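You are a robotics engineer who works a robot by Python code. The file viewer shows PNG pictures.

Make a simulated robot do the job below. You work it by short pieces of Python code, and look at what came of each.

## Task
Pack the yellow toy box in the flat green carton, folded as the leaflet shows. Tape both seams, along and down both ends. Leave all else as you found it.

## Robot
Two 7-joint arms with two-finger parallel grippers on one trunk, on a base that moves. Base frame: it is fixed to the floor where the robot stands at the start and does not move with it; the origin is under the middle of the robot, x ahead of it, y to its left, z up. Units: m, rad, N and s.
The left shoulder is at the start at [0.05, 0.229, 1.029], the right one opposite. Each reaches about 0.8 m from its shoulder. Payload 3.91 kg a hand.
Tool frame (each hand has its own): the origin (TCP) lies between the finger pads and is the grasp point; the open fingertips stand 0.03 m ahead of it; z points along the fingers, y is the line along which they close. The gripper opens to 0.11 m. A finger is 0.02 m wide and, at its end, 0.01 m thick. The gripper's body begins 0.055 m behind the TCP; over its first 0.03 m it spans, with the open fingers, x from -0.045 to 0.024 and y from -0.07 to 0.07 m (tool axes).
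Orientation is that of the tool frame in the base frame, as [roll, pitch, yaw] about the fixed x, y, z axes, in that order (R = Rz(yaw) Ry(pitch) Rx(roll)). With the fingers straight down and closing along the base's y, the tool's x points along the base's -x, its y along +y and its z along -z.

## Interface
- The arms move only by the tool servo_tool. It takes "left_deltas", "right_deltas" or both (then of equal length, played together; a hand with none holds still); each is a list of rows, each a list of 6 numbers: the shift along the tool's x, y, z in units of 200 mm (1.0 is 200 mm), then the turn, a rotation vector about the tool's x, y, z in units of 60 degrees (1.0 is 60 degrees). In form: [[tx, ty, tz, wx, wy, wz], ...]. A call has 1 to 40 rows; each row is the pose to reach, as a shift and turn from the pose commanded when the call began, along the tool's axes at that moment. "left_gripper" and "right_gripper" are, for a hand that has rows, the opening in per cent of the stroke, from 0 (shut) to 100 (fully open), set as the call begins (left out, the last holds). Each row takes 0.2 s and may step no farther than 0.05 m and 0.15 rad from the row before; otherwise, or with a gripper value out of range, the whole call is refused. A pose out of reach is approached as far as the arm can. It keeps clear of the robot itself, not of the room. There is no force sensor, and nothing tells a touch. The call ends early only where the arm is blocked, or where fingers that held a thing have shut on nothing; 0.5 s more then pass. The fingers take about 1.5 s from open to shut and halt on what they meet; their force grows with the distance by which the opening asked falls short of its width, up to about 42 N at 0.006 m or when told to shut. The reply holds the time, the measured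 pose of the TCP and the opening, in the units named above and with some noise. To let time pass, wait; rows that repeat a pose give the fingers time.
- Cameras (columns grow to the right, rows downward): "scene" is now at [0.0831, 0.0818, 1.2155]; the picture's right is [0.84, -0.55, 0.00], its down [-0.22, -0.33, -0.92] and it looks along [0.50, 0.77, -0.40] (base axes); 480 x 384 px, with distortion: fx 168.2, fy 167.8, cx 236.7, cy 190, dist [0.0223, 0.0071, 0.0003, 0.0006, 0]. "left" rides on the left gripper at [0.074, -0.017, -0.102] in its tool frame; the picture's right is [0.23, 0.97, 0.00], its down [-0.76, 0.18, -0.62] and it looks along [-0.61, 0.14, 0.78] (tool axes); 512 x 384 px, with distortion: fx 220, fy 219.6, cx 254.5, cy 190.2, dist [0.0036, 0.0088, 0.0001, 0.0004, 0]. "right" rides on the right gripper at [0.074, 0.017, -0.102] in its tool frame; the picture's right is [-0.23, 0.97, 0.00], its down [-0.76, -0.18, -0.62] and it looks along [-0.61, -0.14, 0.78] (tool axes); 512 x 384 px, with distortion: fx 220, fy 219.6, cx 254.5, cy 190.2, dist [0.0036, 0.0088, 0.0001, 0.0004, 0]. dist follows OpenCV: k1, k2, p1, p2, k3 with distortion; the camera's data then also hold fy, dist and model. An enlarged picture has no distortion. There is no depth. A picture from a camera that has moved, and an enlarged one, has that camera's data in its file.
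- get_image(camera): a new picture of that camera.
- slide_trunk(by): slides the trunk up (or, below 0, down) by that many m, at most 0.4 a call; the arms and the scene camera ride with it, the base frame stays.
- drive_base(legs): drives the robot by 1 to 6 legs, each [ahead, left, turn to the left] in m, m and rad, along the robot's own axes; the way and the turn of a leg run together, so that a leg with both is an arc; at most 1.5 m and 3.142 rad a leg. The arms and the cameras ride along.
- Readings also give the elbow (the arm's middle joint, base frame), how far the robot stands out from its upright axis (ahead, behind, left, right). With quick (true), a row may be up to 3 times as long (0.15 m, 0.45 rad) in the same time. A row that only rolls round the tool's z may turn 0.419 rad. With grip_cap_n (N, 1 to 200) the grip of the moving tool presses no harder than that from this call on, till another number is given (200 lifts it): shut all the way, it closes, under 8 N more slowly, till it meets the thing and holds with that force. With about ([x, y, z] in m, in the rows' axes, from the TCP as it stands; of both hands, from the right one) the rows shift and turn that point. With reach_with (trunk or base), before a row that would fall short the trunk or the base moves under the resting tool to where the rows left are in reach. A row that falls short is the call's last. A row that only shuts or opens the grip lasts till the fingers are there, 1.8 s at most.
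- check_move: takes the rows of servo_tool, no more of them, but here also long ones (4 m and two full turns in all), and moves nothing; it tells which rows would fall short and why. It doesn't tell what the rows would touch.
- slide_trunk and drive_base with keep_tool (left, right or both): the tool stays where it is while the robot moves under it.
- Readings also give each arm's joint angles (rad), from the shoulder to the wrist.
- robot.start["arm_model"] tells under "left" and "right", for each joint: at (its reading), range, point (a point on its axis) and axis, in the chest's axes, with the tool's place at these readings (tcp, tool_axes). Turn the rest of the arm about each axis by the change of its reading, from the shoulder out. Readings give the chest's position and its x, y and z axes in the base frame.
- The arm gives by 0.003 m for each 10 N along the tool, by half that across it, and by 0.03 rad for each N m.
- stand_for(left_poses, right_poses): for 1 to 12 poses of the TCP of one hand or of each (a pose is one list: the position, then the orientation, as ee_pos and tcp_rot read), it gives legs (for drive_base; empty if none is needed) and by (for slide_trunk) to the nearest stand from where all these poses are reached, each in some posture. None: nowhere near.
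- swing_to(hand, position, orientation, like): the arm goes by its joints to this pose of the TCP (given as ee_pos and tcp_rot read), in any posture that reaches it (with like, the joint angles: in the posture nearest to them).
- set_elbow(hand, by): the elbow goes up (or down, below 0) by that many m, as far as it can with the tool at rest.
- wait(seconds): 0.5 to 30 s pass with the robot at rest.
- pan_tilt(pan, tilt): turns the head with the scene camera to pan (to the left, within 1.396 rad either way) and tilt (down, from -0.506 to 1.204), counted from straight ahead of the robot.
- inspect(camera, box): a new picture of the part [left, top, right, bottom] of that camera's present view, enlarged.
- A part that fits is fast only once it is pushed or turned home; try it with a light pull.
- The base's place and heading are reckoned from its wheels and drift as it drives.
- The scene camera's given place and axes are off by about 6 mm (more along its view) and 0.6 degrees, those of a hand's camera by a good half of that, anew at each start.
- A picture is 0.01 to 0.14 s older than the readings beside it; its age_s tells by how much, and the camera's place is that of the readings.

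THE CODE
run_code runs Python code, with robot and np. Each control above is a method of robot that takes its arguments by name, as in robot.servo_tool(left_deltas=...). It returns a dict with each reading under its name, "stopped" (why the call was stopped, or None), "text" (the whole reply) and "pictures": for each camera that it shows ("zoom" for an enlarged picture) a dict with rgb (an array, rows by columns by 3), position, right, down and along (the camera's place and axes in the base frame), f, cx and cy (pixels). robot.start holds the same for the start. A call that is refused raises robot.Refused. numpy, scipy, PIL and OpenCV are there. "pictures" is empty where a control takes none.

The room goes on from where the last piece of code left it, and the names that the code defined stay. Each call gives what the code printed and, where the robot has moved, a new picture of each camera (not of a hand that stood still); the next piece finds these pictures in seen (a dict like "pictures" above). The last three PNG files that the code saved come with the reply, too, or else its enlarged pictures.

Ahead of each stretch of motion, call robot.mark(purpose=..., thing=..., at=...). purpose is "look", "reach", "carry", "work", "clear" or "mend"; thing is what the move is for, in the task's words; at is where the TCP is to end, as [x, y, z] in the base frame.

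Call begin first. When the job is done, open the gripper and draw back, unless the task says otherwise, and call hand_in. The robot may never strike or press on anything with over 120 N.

Request:
begin()

```text
The code runs in /workdir/runs/start0.
time: 0.0
left_ee_pos: [0.3525, 0.3884, 1.0332]
left_tcp_rot: [-3.14, 0.001, -3.141]
left_opening: 0.1097
left_joint angles: [2.316, 1.328, -1.777, 1.871, 1.911, -2.011, 0.6]
left_elbow: [0.1241, 0.5268, 1.0882]
right_ee_pos: [0.4808, 0.0076, 1.1049]
right_tcp_rot: [3.141, 0.001, -3.14]
right_opening: 0.1099
right_joint angles: [2.094, 0.038, -1.513, 0.969, -1.162, 1.916, -2.122]
right_elbow: [0.3167, -0.2231, 1.1868]
trunk travel left (down, up): [-0.249, 0.254]
robot x, y, heading: [-0.0004, 0.0003, -0.004]
stands out: [0.527, 0.295, 0.588, 0.295]
chest position: [-0.0002, 0.0011, 1.0284]
chest axes: [[1.0, 0.0, 0.0], [0.0, 1.0, 0.0], [0.0, 0.0, 1.0]]
head pan, tilt: [0.988, 0.41]
at 0 s; pictures: scene, right, left
```

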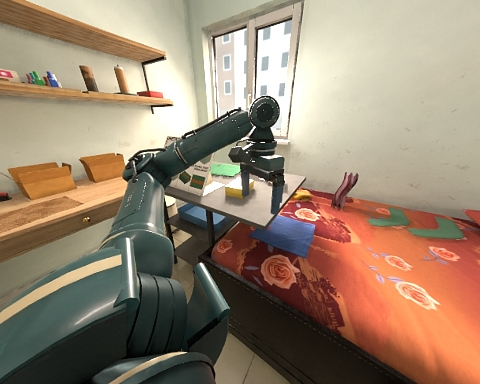

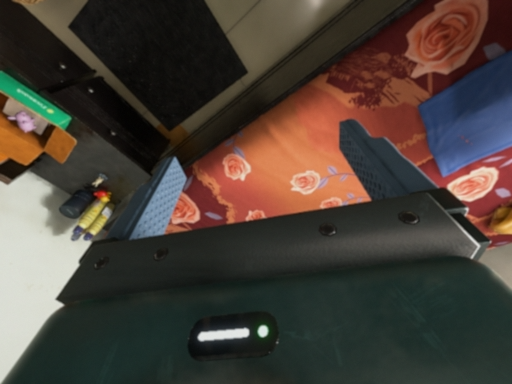

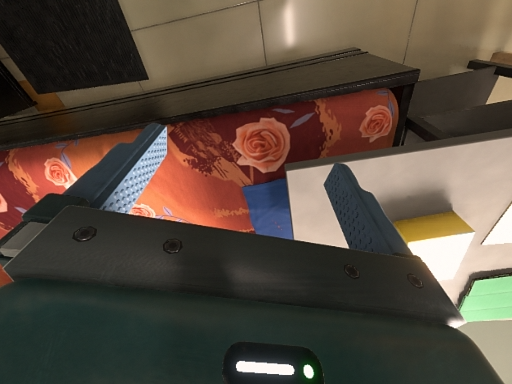

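```python
import json
print({k:(v if k not in ('pictures','text') else None) for k,v in robot.start.items()})
from PIL import Image
r=robot.inspect(camera="scene", box=[160,120,320,240])
print(r['text'])
Image.fromarray(r['pictures']['zoom']['rgb']).save('z1.png')
print({k:v for k,v in r['pictures']['zoom'].items() if k!='rgb'}, r['pictures']['zoom']['rgb'].shape)
r=robot.inspect(camera="scene", box=[175,150,235,200])
Image.fromarray(r['pictures']['zoom']['rgb']).save('z2.png')
```

```text
{'stopped': None, 'text': None, 'time': 0.0, 'left_ee_pos': [0.3525, 0.3884, 1.0332], 'left_tcp_rot': [-3.14, 0.001, -3.141], 'left_opening': 0.1097, 'left_joint angles': [2.316, 1.328, -1.777, 1.871, 1.911, -2.011, 0.6], 'left_elbow': [0.1241, 0.5268, 1.0882], 'right_ee_pos': [0.4808, 0.0076, 1.1049], 'right_tcp_rot': [3.141, 0.001, -3.14], 'right_opening': 0.1099, 'right_joint angles': [2.094, 0.038, -1.513, 0.969, -1.162, 1.916, -2.122], 'right_elbow': [0.3167, -0.2231, 1.1868], 'trunk travel left (down, up)': [-0.249, 0.254], 'robot x, y, heading': [-0.0004, 0.0003, -0.004], 'stands out': [0.527, 0.295, 0.588, 0.295], 'chest position': [-0.0002, 0.0011, 1.0284], 'chest axes': [[1.0, 0.0, 0.0], [0.0, 1.0, 0.0], [0.0, 0.0, 1.0]], 'head pan, tilt': [0.988, 0.41], 'pictures': None, 'arm_model': {'left': {'at': [2.31675, 1.32872, -1.77605, 1.87047, 1.91044, -2.0101, 0.5997], 'range': [[-1.15192, 2.96706], [-0.40143, 2.56563], [-2.56563, 2.56563], [0.03491, 2.51327], [-2.86234, 2.86234], [-2.00713, 2.00713], [-3.00197, 3.00197]], 'point': [[0.05, 0.1646, 0.0], [0.05, 0.229, 0.0], [0.0664, 0.3193, 0.0151], [0.1213, 0.5253, 0.0603], [0.2013, 0.4934, 0.1072], [0.3538, 0.3892, 0.1939], [0.3538, 0.3892, 0.1389]], 'axis': [[0.0, -1.0, 0.0], [-0.6786, 0.0, 0.7345], [-0.176, -0.9709, -0.1626],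 [0.519, 0.0489, -0.8534], [-0.7473, 0.5107, -0.4252], [-0.5643, -0.8256, 0.0], [0.0, 0.0, 1.0]], 'slides': [False, False, False, False, False, False, False], 'tcp': [0.3538, 0.3892, 0.0039], 'tool_axes': [[-1.0, -0.0002, 0.0], [-0.0002, 1.0, 0.0], [0.0, 0.0, -1.0]]}, 'right': {'at': [2.0944, 0.03752, -1.5132, 0.96866, -1.16309, 1.91707, -2.12267], 'range': [[-1.15192, 2.96706], [-0.40143, 2.56563], [-2.56563, 2.56563], [0.03491, 2.51327], [-2.86234, 2.86234], [-2.00713, 2.00713], [-3.00197, 3.00197]], 'point': [[0.05, -0.1646, 0.0], [0.05, -0.229, 0.0], [0.1305, -0.2325, 0.0465], [0.3184, -0.2207, 0.1563], [0.3799, -0.1557, 0.1963], [0.4805, 0.0077, 0.2656], [0.4805, 0.0077, 0.2106]], 'axis': [[0.0, -1.0, 0.0], [0.5, 0.0, -0.866], [0.8654, -0.0376, 0.4996], [-0.501, -0.0574, 0.8635], [0.4932, 0.8009, 0.3395], [-0.8515, 0.5243, 0.0], [0.0, 0.0001, -1.0]], 'slides': [False, False, False, False, False, False, False], 'tcp': [0.4805, 0.0077, 0.0756], 'tool_axes': [[-1.0, 0.0, 0.0], [0.0, 1.0, 0.0001], [0.0, 0.0001, -1.0]]}}}
3.02 times; it has an f, cx and cy of its own
{'position': array([0.0831, 0.0818, 1.2155]), 'right': array([ 0.8351, -0.5502,  0.    ]), 'down': array([-0.219 , -0.3324, -0.9173]), 'along': array([ 0.5047,  0.766 , -0.3981]), 'f': 507.4, 'cx': 230.3, 'cy': 222.0, 'age_s': 0.109} (384, 480, 3)
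at 0 s; pictures: z1.png, z2.png
```

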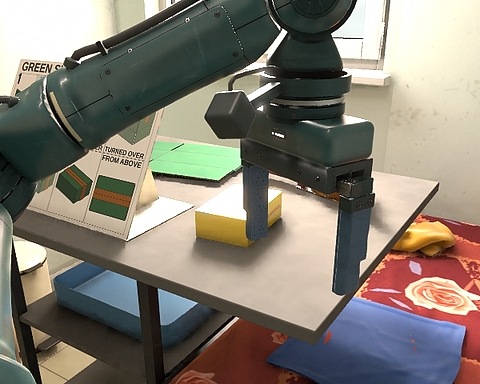

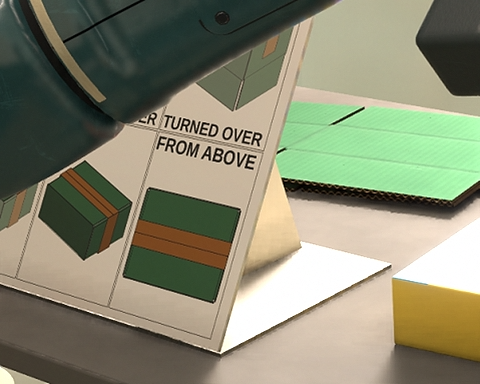

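```python
import cv2
from scipy.spatial.transform import Rotation as Rot
def save(p,name,scale=1):
    im=Image.fromarray(p['rgb'] if isinstance(p,dict) else p)
    if scale!=1: im=im.resize((int(im.width*scale),int(im.height*scale)),Image.LANCZOS)
    im.save(name)
r=robot.get_image(camera="scene")
print(r['text']); 
p=r['pictures']['scene']; print({k:v for k,v in p.items() if k!='rgb'})
save(p,'a.png',2.5)
S0=p
r=robot.get_image(camera="left"); L0=r['pictures']['left']; save(L0,'b.png',2)
print({k:v for k,v in L0.items() if k!='rgb'})
```

```text
taken
{'position': array([0.0831, 0.0818, 1.2155]), 'right': array([ 0.8351, -0.5502,  0.    ]), 'down': array([-0.219 , -0.3324, -0.9173]), 'along': array([ 0.5047,  0.766 , -0.3981]), 'f': 168.2, 'cx': 236.7, 'cy': 190.0, 'fy': 167.8, 'dist': array([0.0223, 0.0071, 0.0003, 0.0006, 0.    ]), 'model': 'radial', 'age_s': 0.109}
{'position': array([0.2807, 0.3724, 1.1337]), 'right': array([-0.2264,  0.974 ,  0.0013]), 'down': array([0.7621, 0.1763, 0.623 ]), 'along': array([ 0.6066,  0.142 , -0.7822]), 'f': 220.0, 'cx': 254.5, 'cy': 190.2, 'fy': 219.6, 'dist': array([0.0036, 0.0088, 0.0001, 0.0004, 0.    ]), 'model': 'radial', 'age_s': 0.106}
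at 0 s; pictures: a.png, b.png
```

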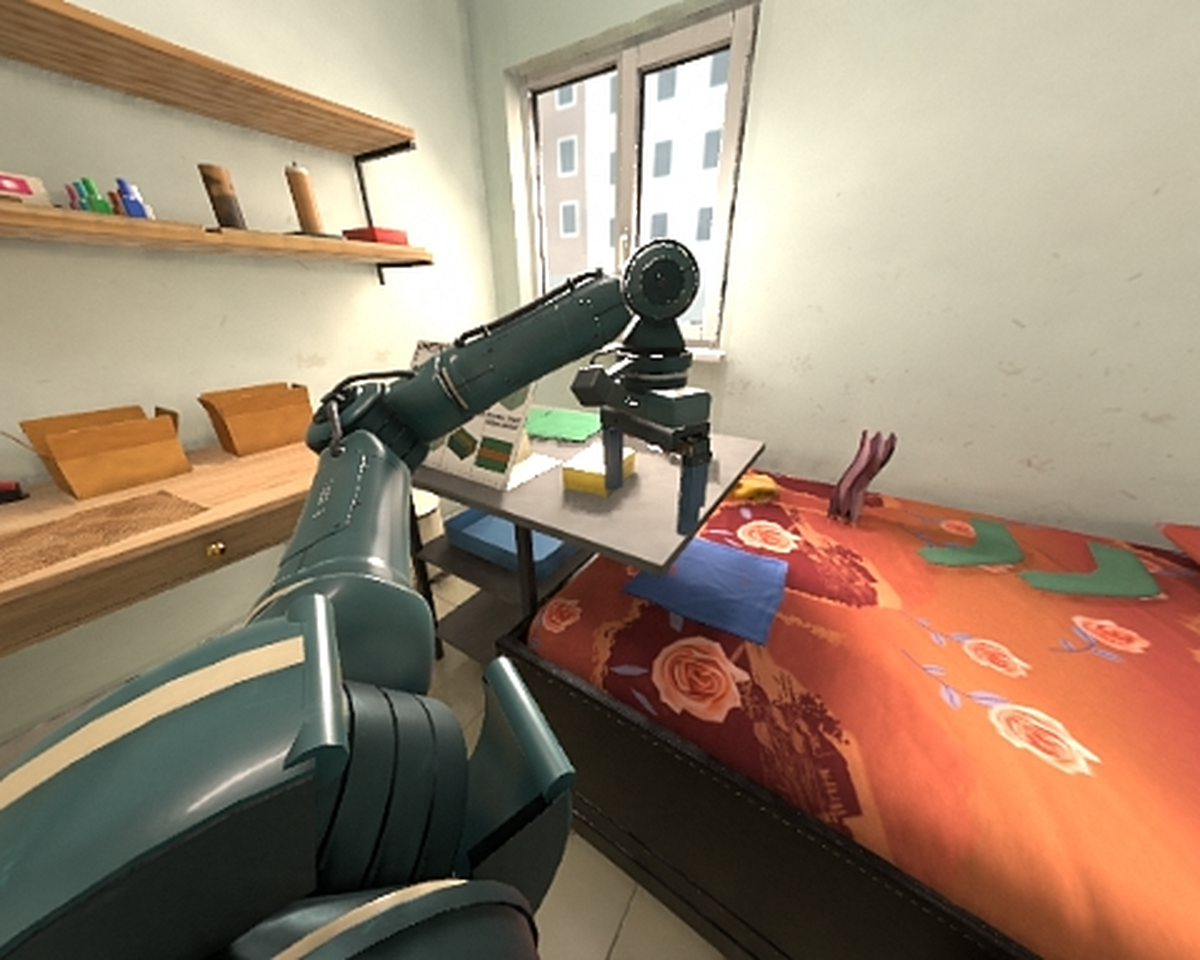

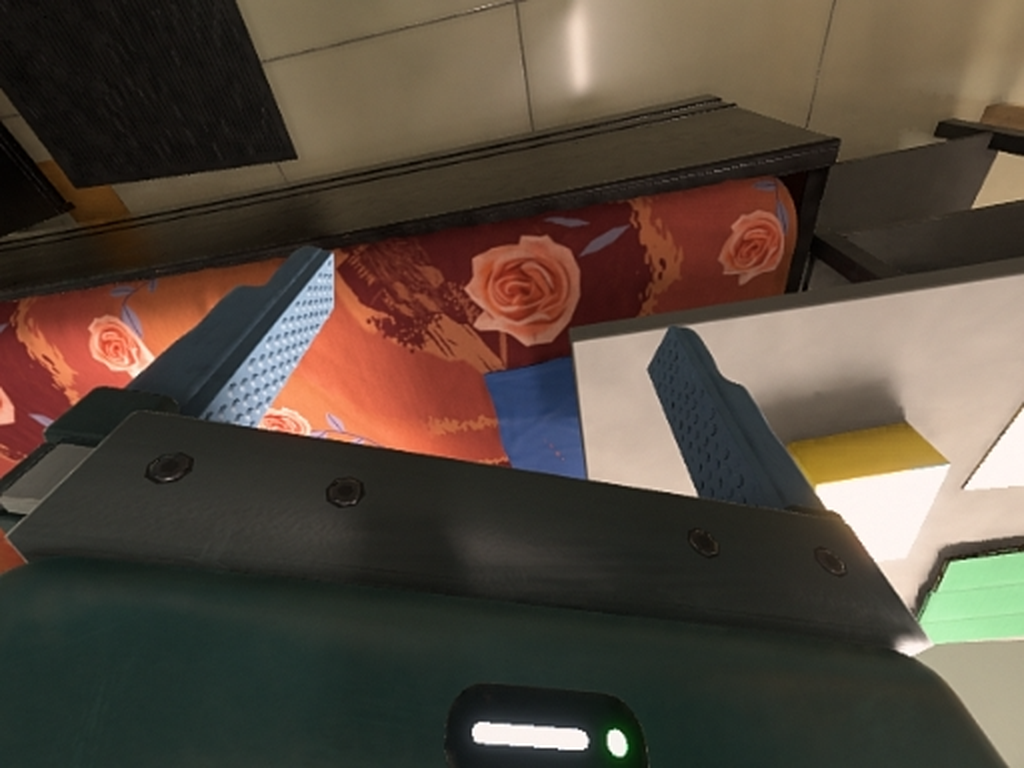

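```python
def ray(p,u,v):
    f=p['f']; fy=p.get('fy',f)
    if 'dist' in p and p['dist'] is not None:
        K=np.array([[f,0,p['cx']],[0,fy,p['cy']],[0,0,1.]])
        x,y=cv2.undistortPoints(np.array([[[u,v]]],float),K,np.array(p['dist'],float)).ravel()
    else:
        x,y=(u-p['cx'])/f,(v-p['cy'])/fy
    d=np.array(p['right'])*x+np.array(p['down'])*y+np.array(p['along'])
    return np.array(p['position'],float),d/np.linalg.norm(d)
def hit(p,u,v,z):
    o,d=ray(p,u,v); return o+d*(z-o[2])/d[2]
def hitp(p,u,v,P,n):
    o,d=ray(p,u,v); n=np.array(n,float); return o+d*((np.array(P)-o)@n)/(d@n)
def proj(p,P):
    P=np.atleast_2d(np.array(P,float))-np.array(p['position'])
    c=np.stack([P@p['right'],P@p['down'],P@p['along']],1)
    x=c[:,0]/c[:,2]; y=c[:,1]/c[:,2]
    if p.get('dist') is not None:
        k1,k2,p1,p2,k3=p['dist']; r2=x*x+y*y; k=1+k1*r2+k2*r2**2+k3*r2**3
        x,y=x*k+2*p1*x*y+p2*(r2+2*x*x), y*k+p1*(r2+2*y*y)+2*p2*x*y
    return np.stack([x*p['f']+p['cx'],y*p.get('fy',p['f'])+p['cy']],1).squeeze()
def tri(*obs):
    A=np.zeros((3,3));b=np.zeros(3);rs=[]
    for p,u,v in obs:
        o,d=ray(p,u,v);M=np.eye(3)-np.outer(d,d);A+=M;b+=M@o;rs.append((o,M))
    X=np.linalg.solve(A,b)
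    return X,[float(np.linalg.norm(M@(X-o))) for o,M in rs]
np.set_printoptions(precision=4,suppress=True)
print('table corner',tri((S0,664/2.5,567/2.5),(L0,573/2,342/2)))
print('toy top', tri((S0,563/2.5,466/2.5),(L0,949/2,463/2)))
print('toy bottom', tri((S0,564/2.5,488/2.5),(L0,905/2,423/2)))
print('bed corner', tri((S0,496/2.5,642/2.5),(L0,838/2,141/2)))
for n,(u,v) in dict(bedfloor1=(716,97),bedfloor2=(0,238),leg=(940,128)).items(): print(n,hit(L0,u/2,v/2,0))
for n,(u,v) in dict(bedfloor1=(575,830),bedfloor2=(730,958),leg=(440,657)).items(): print(n,hit(S0,u/2.5,v/2.5,0))
```

```text
table corner (array([0.4683, 0.4695, 0.8282]), [0.002399100495864016, 0.00239910049586384])
toy top (array([0.476 , 0.7903, 0.8867]), [0.0024545898769803075, 0.0024545898769804085])
toy bottom (array([0.4841, 0.8039, 0.8286]), [0.0026567821906933334, 0.0026567821906934206])
bed corner (array([0.2996, 0.8134, 0.4861]), [0.00440235921022254, 0.004402359210222746])
bedfloor1 [0.2921 0.8371 0.    ]
bedfloor2 [ 0.9981 -0.8035  0.    ]
leg [0.2397 1.3521 0.    ]
bedfloor1 [0.387  0.6183 0.    ]
bedfloor2 [ 0.536   0.2766 -0.    ]
leg [0.2535 1.3388 0.    ]
at 0 s; pictures: none, as the robot has not moved
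```

```python
zt=0.828
for n,(u,v) in dict(c1=(664,567),c2=(765,443),e1=(415,476),leafR=(507,489),carton1=(583,441),carton2=(527,436),carton3=(530,406)).items(): print(n,hit(S0,u/2.5,v/2.5,zt))
for n,(u,v) in dict(c1=(573,342),e1=(1022,272),carton=(945,560)).items(): print(n,hit(L0,u/2,v/2,zt))
for n,(u,v) in dict(b1=(496,642),b2=(1010,958)).items(): print(n,hit(S0,u/2.5,v/2.5,0.486))
for z in (0.72,0.76,0.8):
  for n,(u,v) in dict(d1=(0,597),d2=(305,485)).items(): print(n,hit(S0,u/2.5,v/2.5,z))
r=robot.inspect(camera="scene", box=[150,180,250,280]); save(r['pictures']['zoom'],'a.png',2)
```

```text
c1 [0.4713 0.4694 0.828 ]
c2 [1.1023 0.7493 0.828 ]
e1 [0.2325 1.0458 0.828 ]
leafR [0.3807 0.8644 0.828 ]
carton1 [0.6876 1.0446 0.828 ]
carton2 [0.5742 1.1737 0.828 ]
carton3 [0.7382 1.494  0.828 ]
c1 [0.466  0.4704 0.828 ]
e1 [0.3346 0.7696 0.828 ]
carton [0.68   1.0428 0.828 ]
b1 [0.3021 0.8091 0.486 ]
b2 [0.6339 0.0298 0.486 ]
d1 [-0.4222  1.1545  0.72  ]
d2 [0.0075 1.4156 0.72  ]
d1 [-0.3814  1.0679  0.76  ]
d2 [0.0136 1.3079 0.76  ]
d1 [-0.3406  0.9813  0.8   ]
d2 [0.0197 1.2003 0.8   ]
at 0 s; pictures: a.png
```

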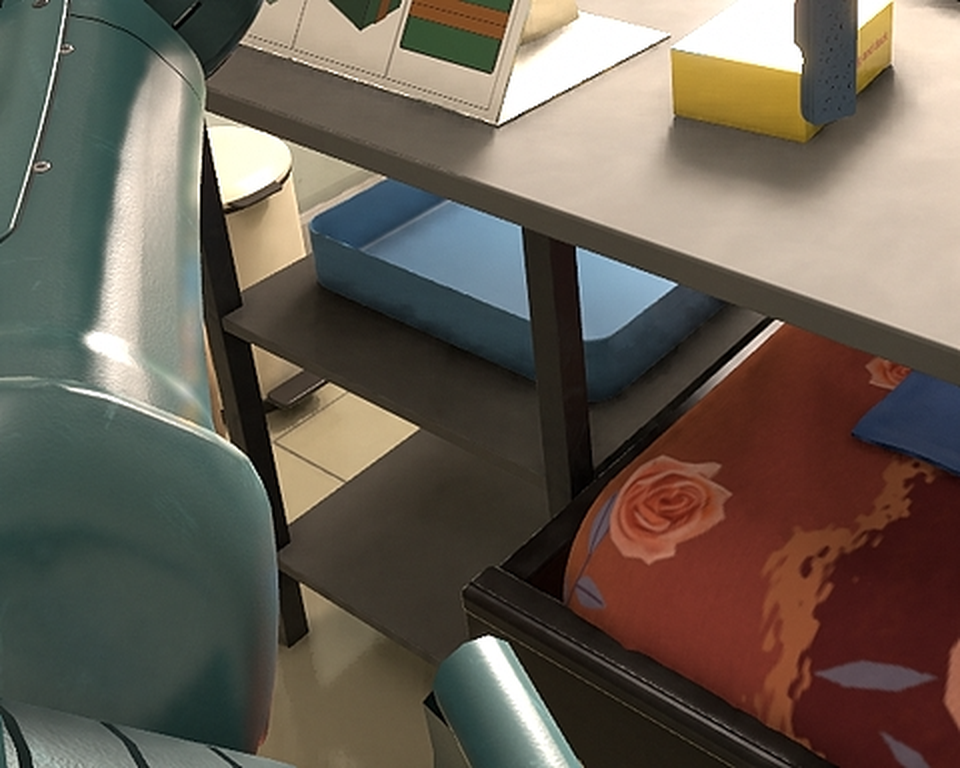

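```python
robot.mark(purpose="look",thing="table with the carton and the leaflet",at=[0.3525,0.3884,1.2332])
r=robot.slide_trunk(by=0.2); print(r['text'])
S1=robot.get_image(camera="scene")['pictures']['scene']; save(S1,'a.png',2.5)
L1=robot.get_image(camera="left")['pictures']['left']; save(L1,'b.png',2)
```

```text
time: 3.0
left_ee_pos: [0.3531, 0.389, 1.232]
left_tcp_rot: [-3.14, 0.001, -3.141]
left_opening: 0.1097
left_joint angles: [2.323, 1.328, -1.784, 1.871, 1.911, -2.009, 0.599]
left_elbow: [0.1205, 0.5233, 1.2907]
right_ee_pos: [0.4809, 0.0069, 1.3042]
right_tcp_rot: [3.141, 0.001, -3.14]
right_opening: 0.1099
right_joint angles: [2.096, 0.038, -1.515, 0.969, -1.161, 1.916, -2.124]
right_elbow: [0.3177, -0.2226, 1.3862]
trunk travel left (down, up): [-0.449, 0.054]
robot x, y, heading: [-0.0004, 0.0003, -0.004]
stands out: [0.527, 0.295, 0.588, 0.295]
chest position: [-0.0001, -0.0002, 1.2288]
chest axes: [[1.0, 0.0, -0.0001], [0.0, 1.0, -0.0001], [0.0001, 0.0001, 1.0]]
head pan, tilt: [0.988, 0.41]
at 3 s; pictures: scene, right, left, a.png, b.png
```

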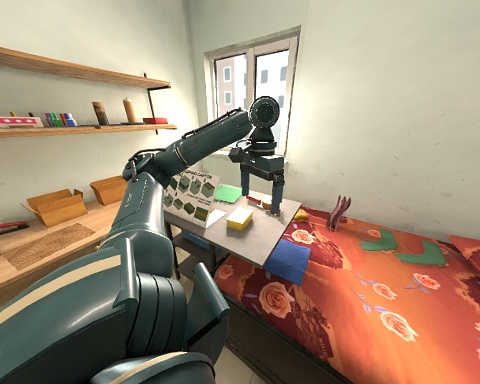

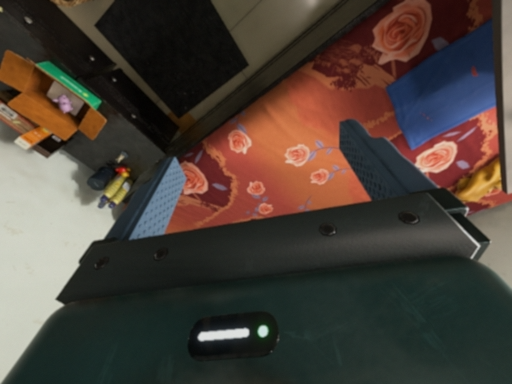

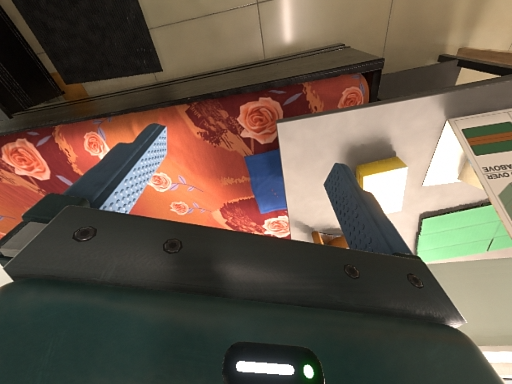

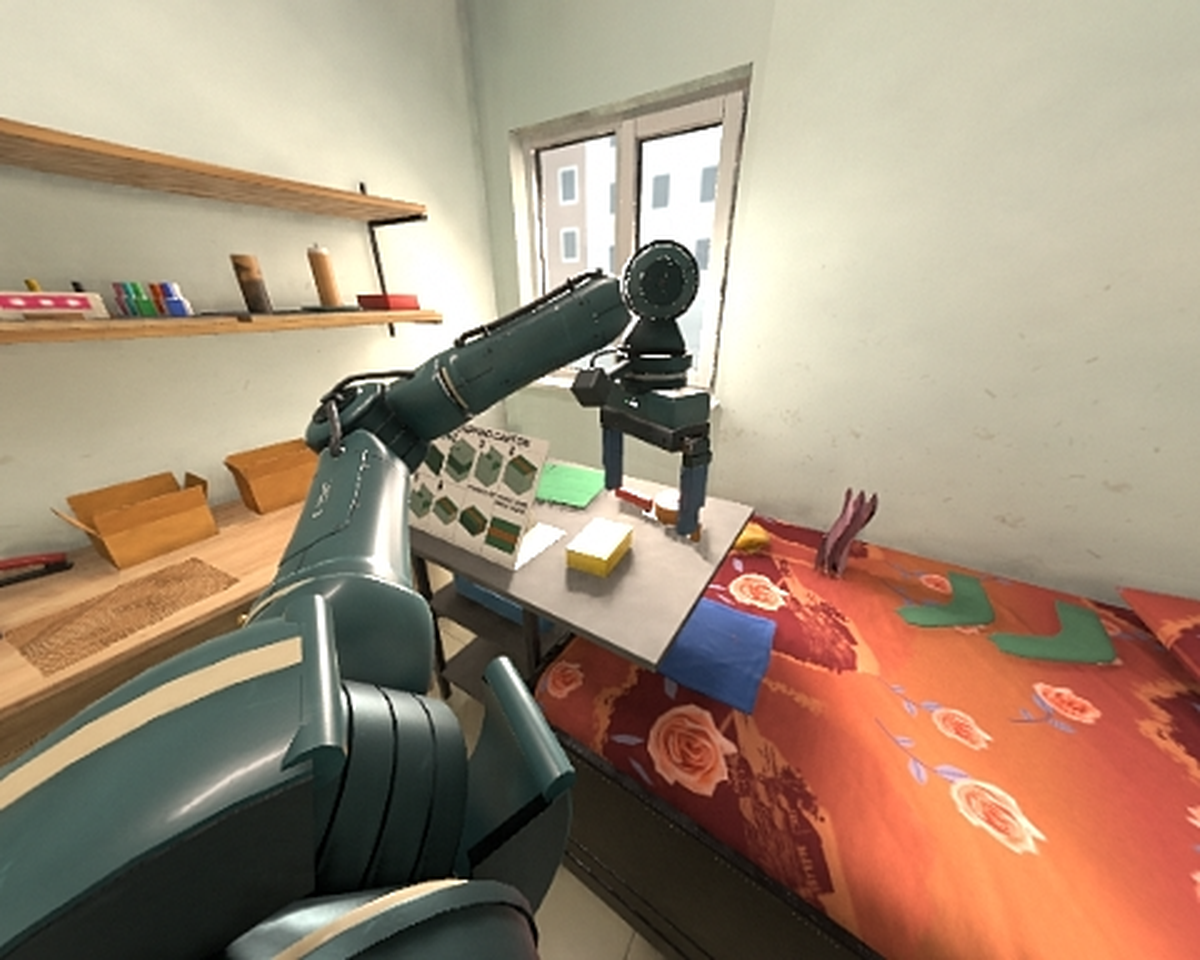

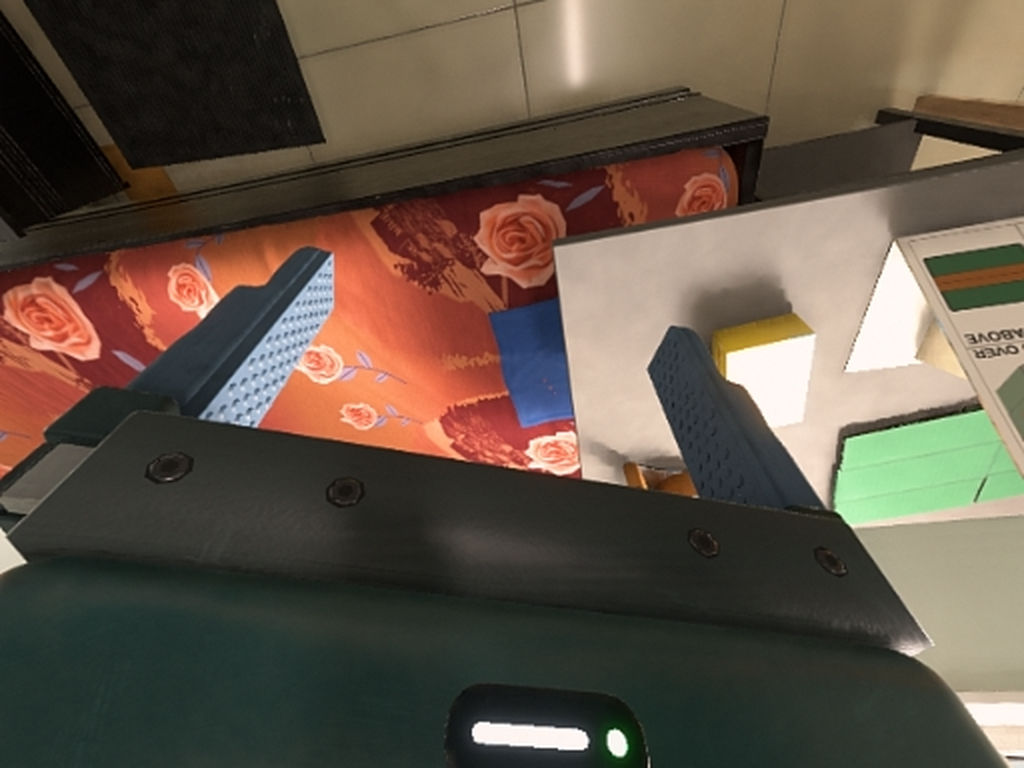

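```python
def zoom(cam,box,name=None,scale=2):
    p=robot.inspect(camera=cam,box=[float(x) for x in box])['pictures']['zoom']
    if name: save(p,name,scale)
    return p
Za=zoom('scene',[155,165,230,230],'a.png')
Zb=zoom('scene',[230,175,300,230],'b.png')
th=0.407
def ab(P): return np.array([P[0]*np.cos(th)+P[1]*np.sin(th),-P[0]*np.sin(th)+P[1]*np.cos(th),P[2]])
for n,a,b in [('mat',(207,508),(238,581)),('box',(80,500),(120,568)),('shelf',(431,258),(441,318)),('corner',(664,567),(655,665)),('corner2',(765,443),(753,508))]:
    X,e=tri((S0,a[0]/2.5,a[1]/2.5),(S1,b[0]/2.5,b[1]/2.5)); print(n,ab(X),e)
for z in (0.72,0.76,0.8):
  for n,(u,v) in dict(d1=(0,714),d2=(272,570)).items(): print(n,ab(hit(S1,u/2.5,v/2.5,z)))
```

```text
mat [0.3463 1.2173 0.77  ] [0.0006667932808557655, 0.0006667932808558307]
box [0.2216 1.5824 0.7431] [0.0012864577013327108, 0.0012864577013326501]
shelf [1.2113 1.4479 1.3243] [0.00258356762921435, 0.002583567629214352]
corner [0.6077 0.2413 0.836 ] [0.001066886707923477, 0.0010668867079233902]
corner2 [1.2693 0.2458 0.8407] [0.0009620093535915062, 0.0009620093535914978]
d1 [0.0057 1.2083 0.72  ]
d2 [0.4329 1.2887 0.72  ]
d1 [0.0116 1.1412 0.76  ]
d2 [0.4142 1.2169 0.76  ]
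d1 [0.0176 1.074  0.8   ]
d2 [0.3956 1.1451 0.8   ]
at 3 s; pictures: a.png, b.png
```

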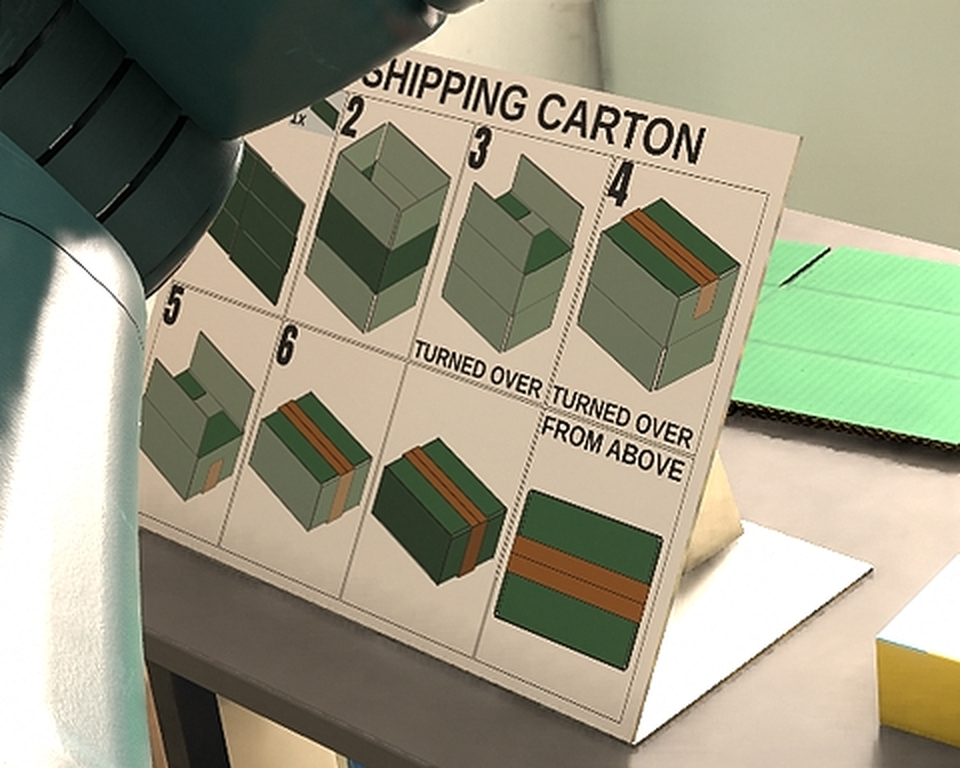

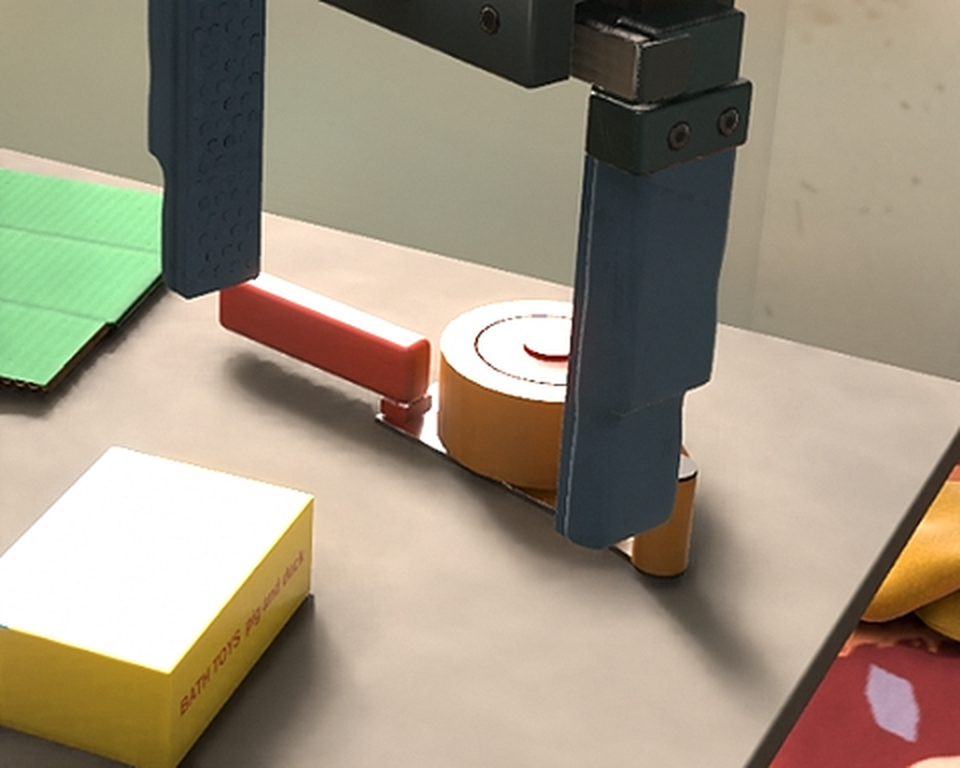

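```python
def xy(a,b): return np.array([a*np.cos(th)-b*np.sin(th),a*np.sin(th)+b*np.cos(th)])
def leg_to(cur,x,y,h):
    t=h-cur[2]; c,s=np.cos(cur[2]),np.sin(cur[2])
    d=np.array([[c,s],[-s,c]])@(np.array([x,y])-np.array(cur[:2]))
    if abs(t)>1e-4:
        V=np.array([[np.sin(t),-(1-np.cos(t))],[1-np.cos(t),np.sin(t)]])/t
        d=np.linalg.solve(V,d)
    return [float(d[0]),float(d[1]),float(t)]
g=xy(0.2,0.58); leg=leg_to(r['robot x, y, heading'],g[0],g[1],th); print(g,leg)
robot.mark(purpose="reach",thing="flat green carton",at=[*map(float,xy(0.55,0.97)),1.232])
r=robot.drive_base(legs=[leg]); print(r['text'])
r=robot.pan_tilt(pan=0.0,tilt=0.8); print(r['text'])
S2=robot.get_image(camera="scene")['pictures']['scene']; save(S2,'a.png',2.5)
```

```text
[-0.0459  0.6118] [0.07832090436866095, 0.6125357749887097, 0.411]
time: 8.8
left_ee_pos: [0.1153, 1.096, 1.2338]
left_tcp_rot: [3.141, 0.0, -2.721]
left_opening: 0.1097
left_joint angles: [2.323, 1.328, -1.782, 1.869, 1.913, -2.009, 0.599]
left_elbow: [-0.1532, 1.1286, 1.2903]
right_ee_pos: [0.3866, 0.7986, 1.3054]
right_tcp_rot: [-3.141, -0.001, -2.721]
right_opening: 0.1099
right_joint angles: [2.096, 0.037, -1.515, 0.967, -1.161, 1.918, -2.124]
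right_elbow: [0.3299, 0.5241, 1.3843]
trunk travel left (down, up): [-0.449, 0.054]
robot x, y, heading: [-0.0475, 0.5965, 0.418]
stands out: [0.527, 0.295, 0.587, 0.295]
chest position: [-0.0482, 0.5959, 1.2288]
chest axes: [[0.9129, 0.4082, 0.0002], [-0.4082, 0.9129, 0.0004], [0.0, -0.0005, 1.0]]
head pan, tilt: [0.988, 0.41]
time: 10.5
left_ee_pos: [0.1152, 1.0963, 1.2347]
left_tcp_rot: [3.141, 0.0, -2.721]
left_opening: 0.1097
left_joint angles: [2.323, 1.328, -1.782, 1.869, 1.911, -2.009, 0.599]
left_elbow: [-0.1532, 1.1286, 1.2903]
right_ee_pos: [0.3865, 0.8008, 1.305]
right_tcp_rot: [-3.141, -0.001, -2.721]
right_opening: 0.1099
right_joint angles: [2.096, 0.037, -1.515, 0.967, -1.161, 1.918, -2.124]
right_elbow: [0.3299, 0.5241, 1.3843]
trunk travel left (down, up): [-0.449, 0.054]
robot x, y, heading: [-0.0475, 0.5967, 0.418]
stands out: [0.527, 0.295, 0.588, 0.295]
chest position: [-0.0486, 0.5979, 1.2277]
chest axes: [[0.9129, 0.4082, 0.0], [-0.4082, 0.9129, 0.0], [0.0, 0.0, 1.0]]
head pan, tilt: [0.0, 0.799]
at 10 s; pictures: scene, right, left, a.png
```

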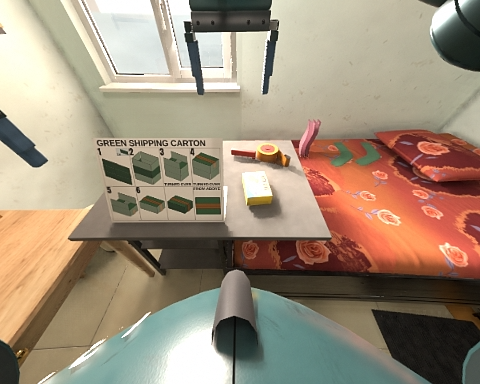

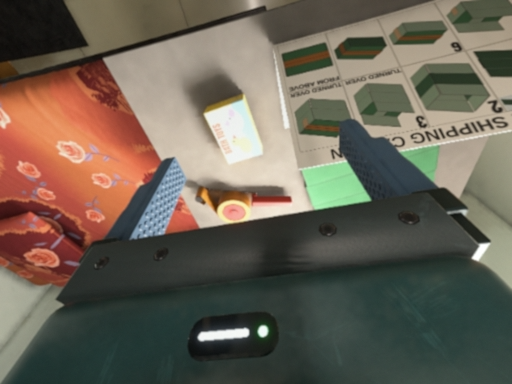

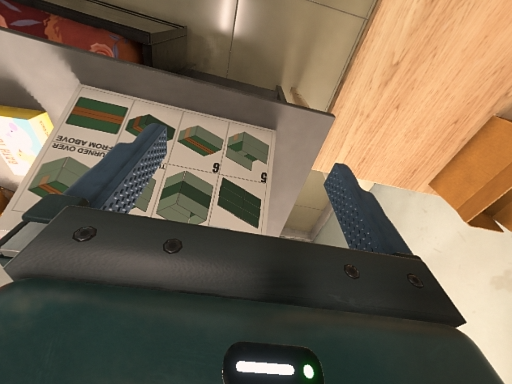

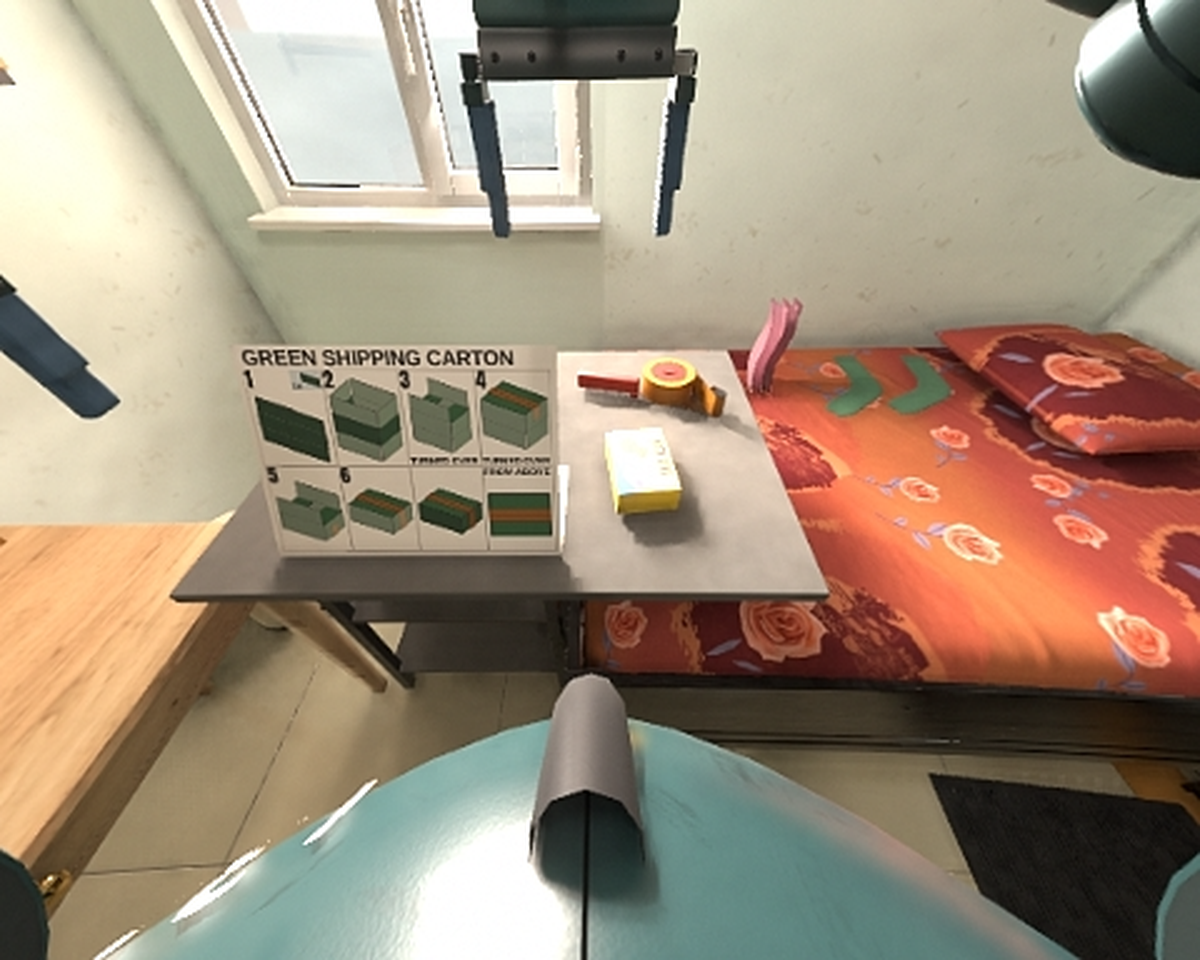

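```python
Z1=zoom('scene',[92,135,162,191],'a.png',2.5)
Z2=zoom('scene',[157,135,227,191],'b.png',2.5)
Z3=zoom('scene',[100,150,230,254],'c.png',2.5)
```

```text
at 10 s; pictures: a.png, b.png, c.png
```

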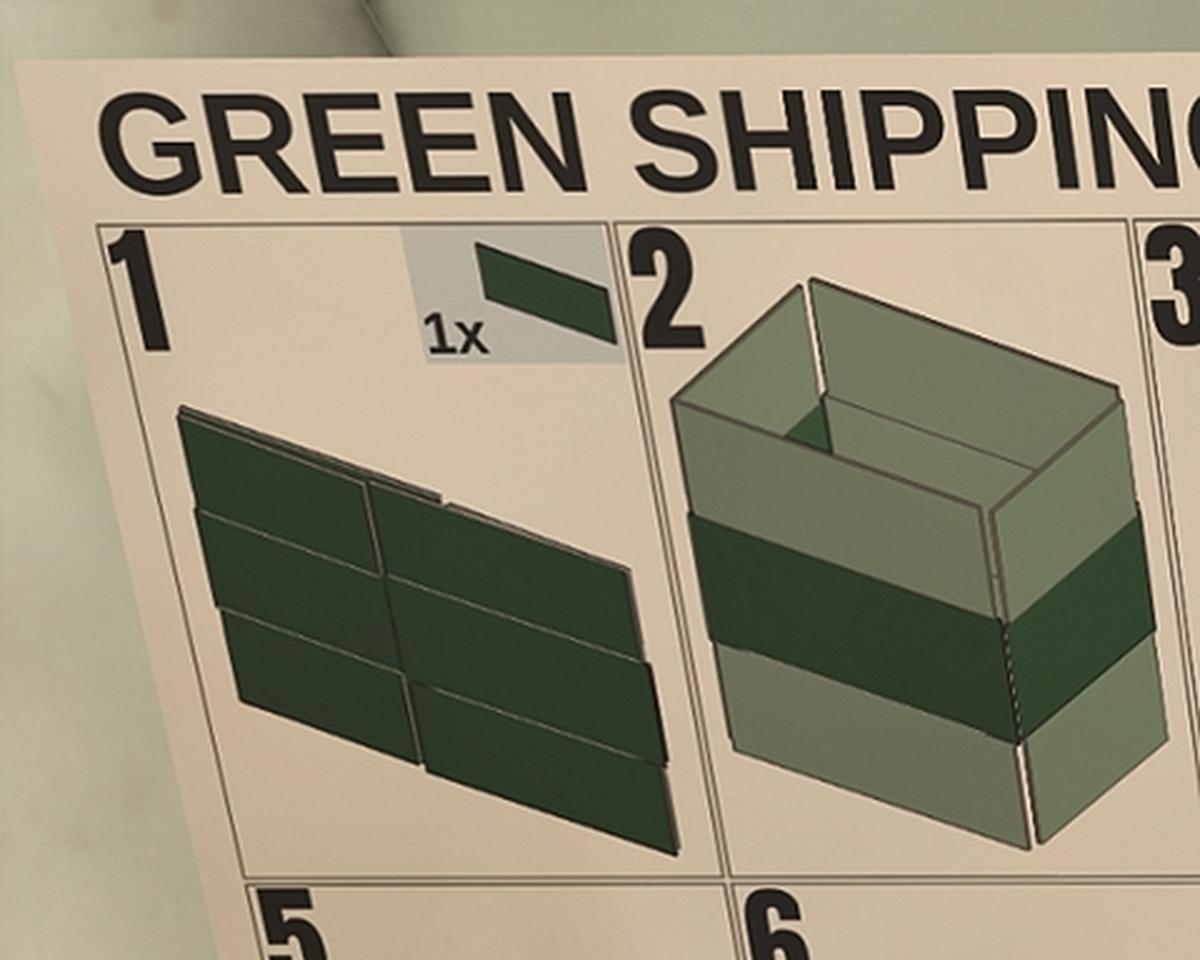

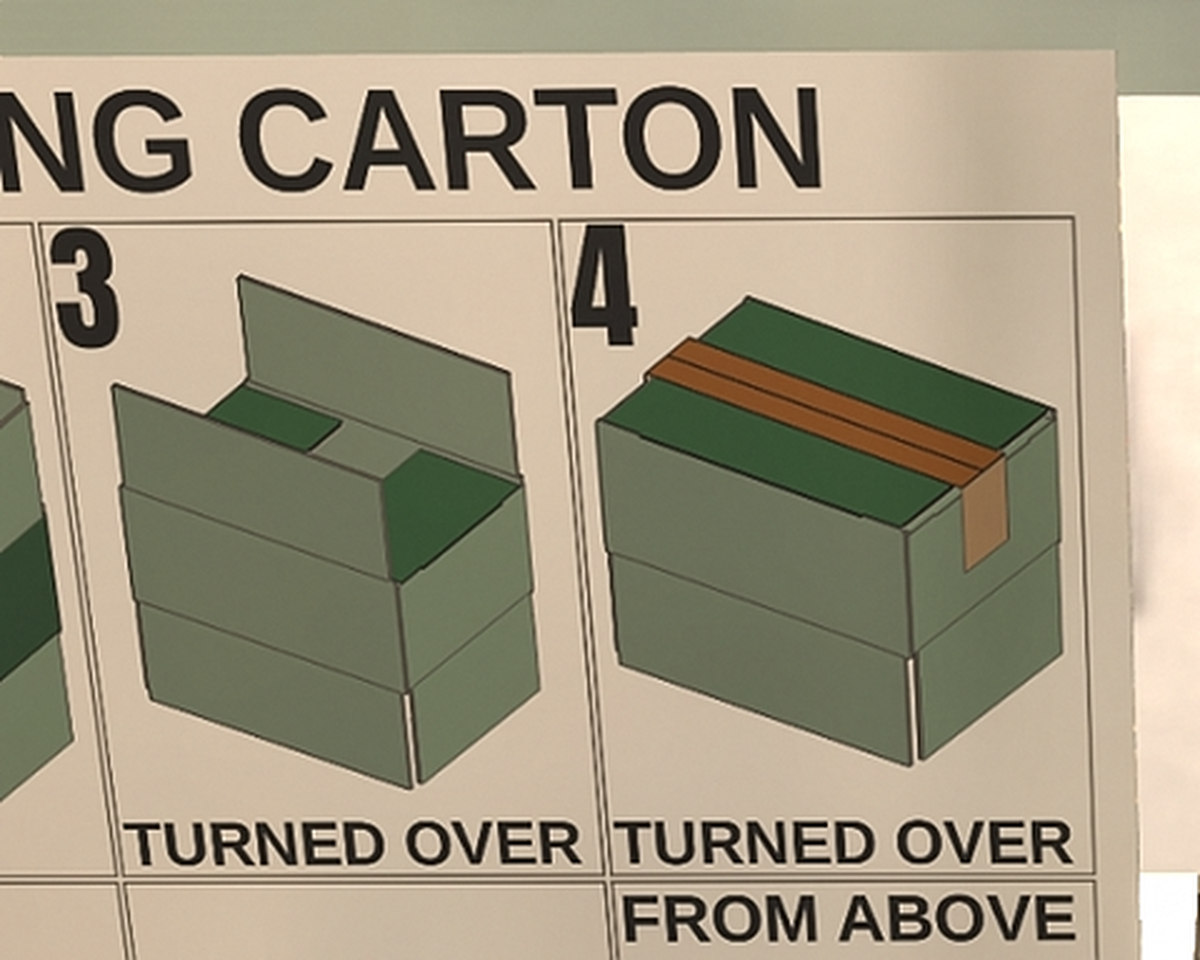

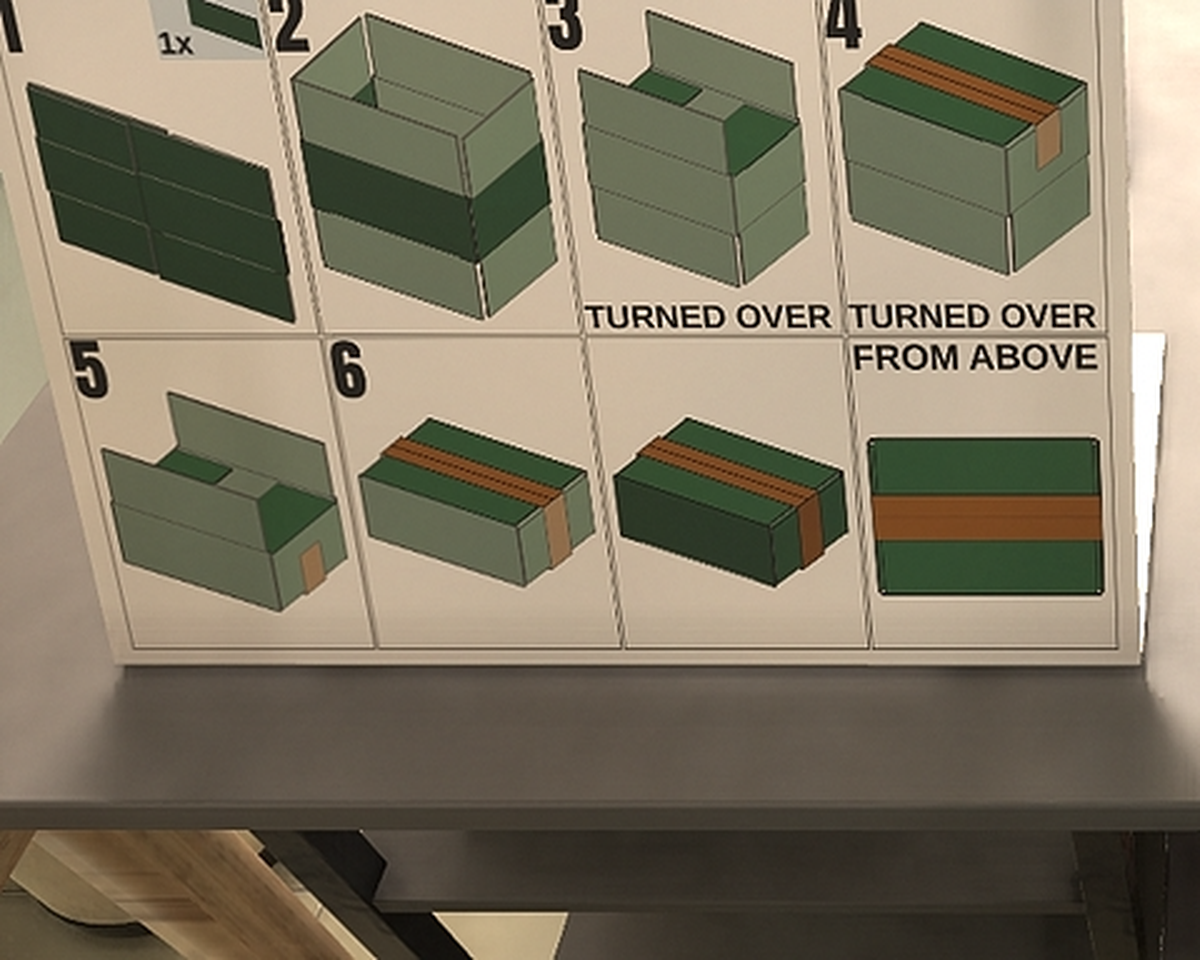

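```python
Zg=zoom('scene',[226,128,296,184],'a.png',2.5)
Rg=zoom('right',[185,160,305,250],'b.png',2.5)
Rc=zoom('right',[290,110,460,237],'c.png',2.5)
R2=seen['right'];L2=seen['left']
```

```text
at 10 s; pictures: a.png, b.png, c.png
```

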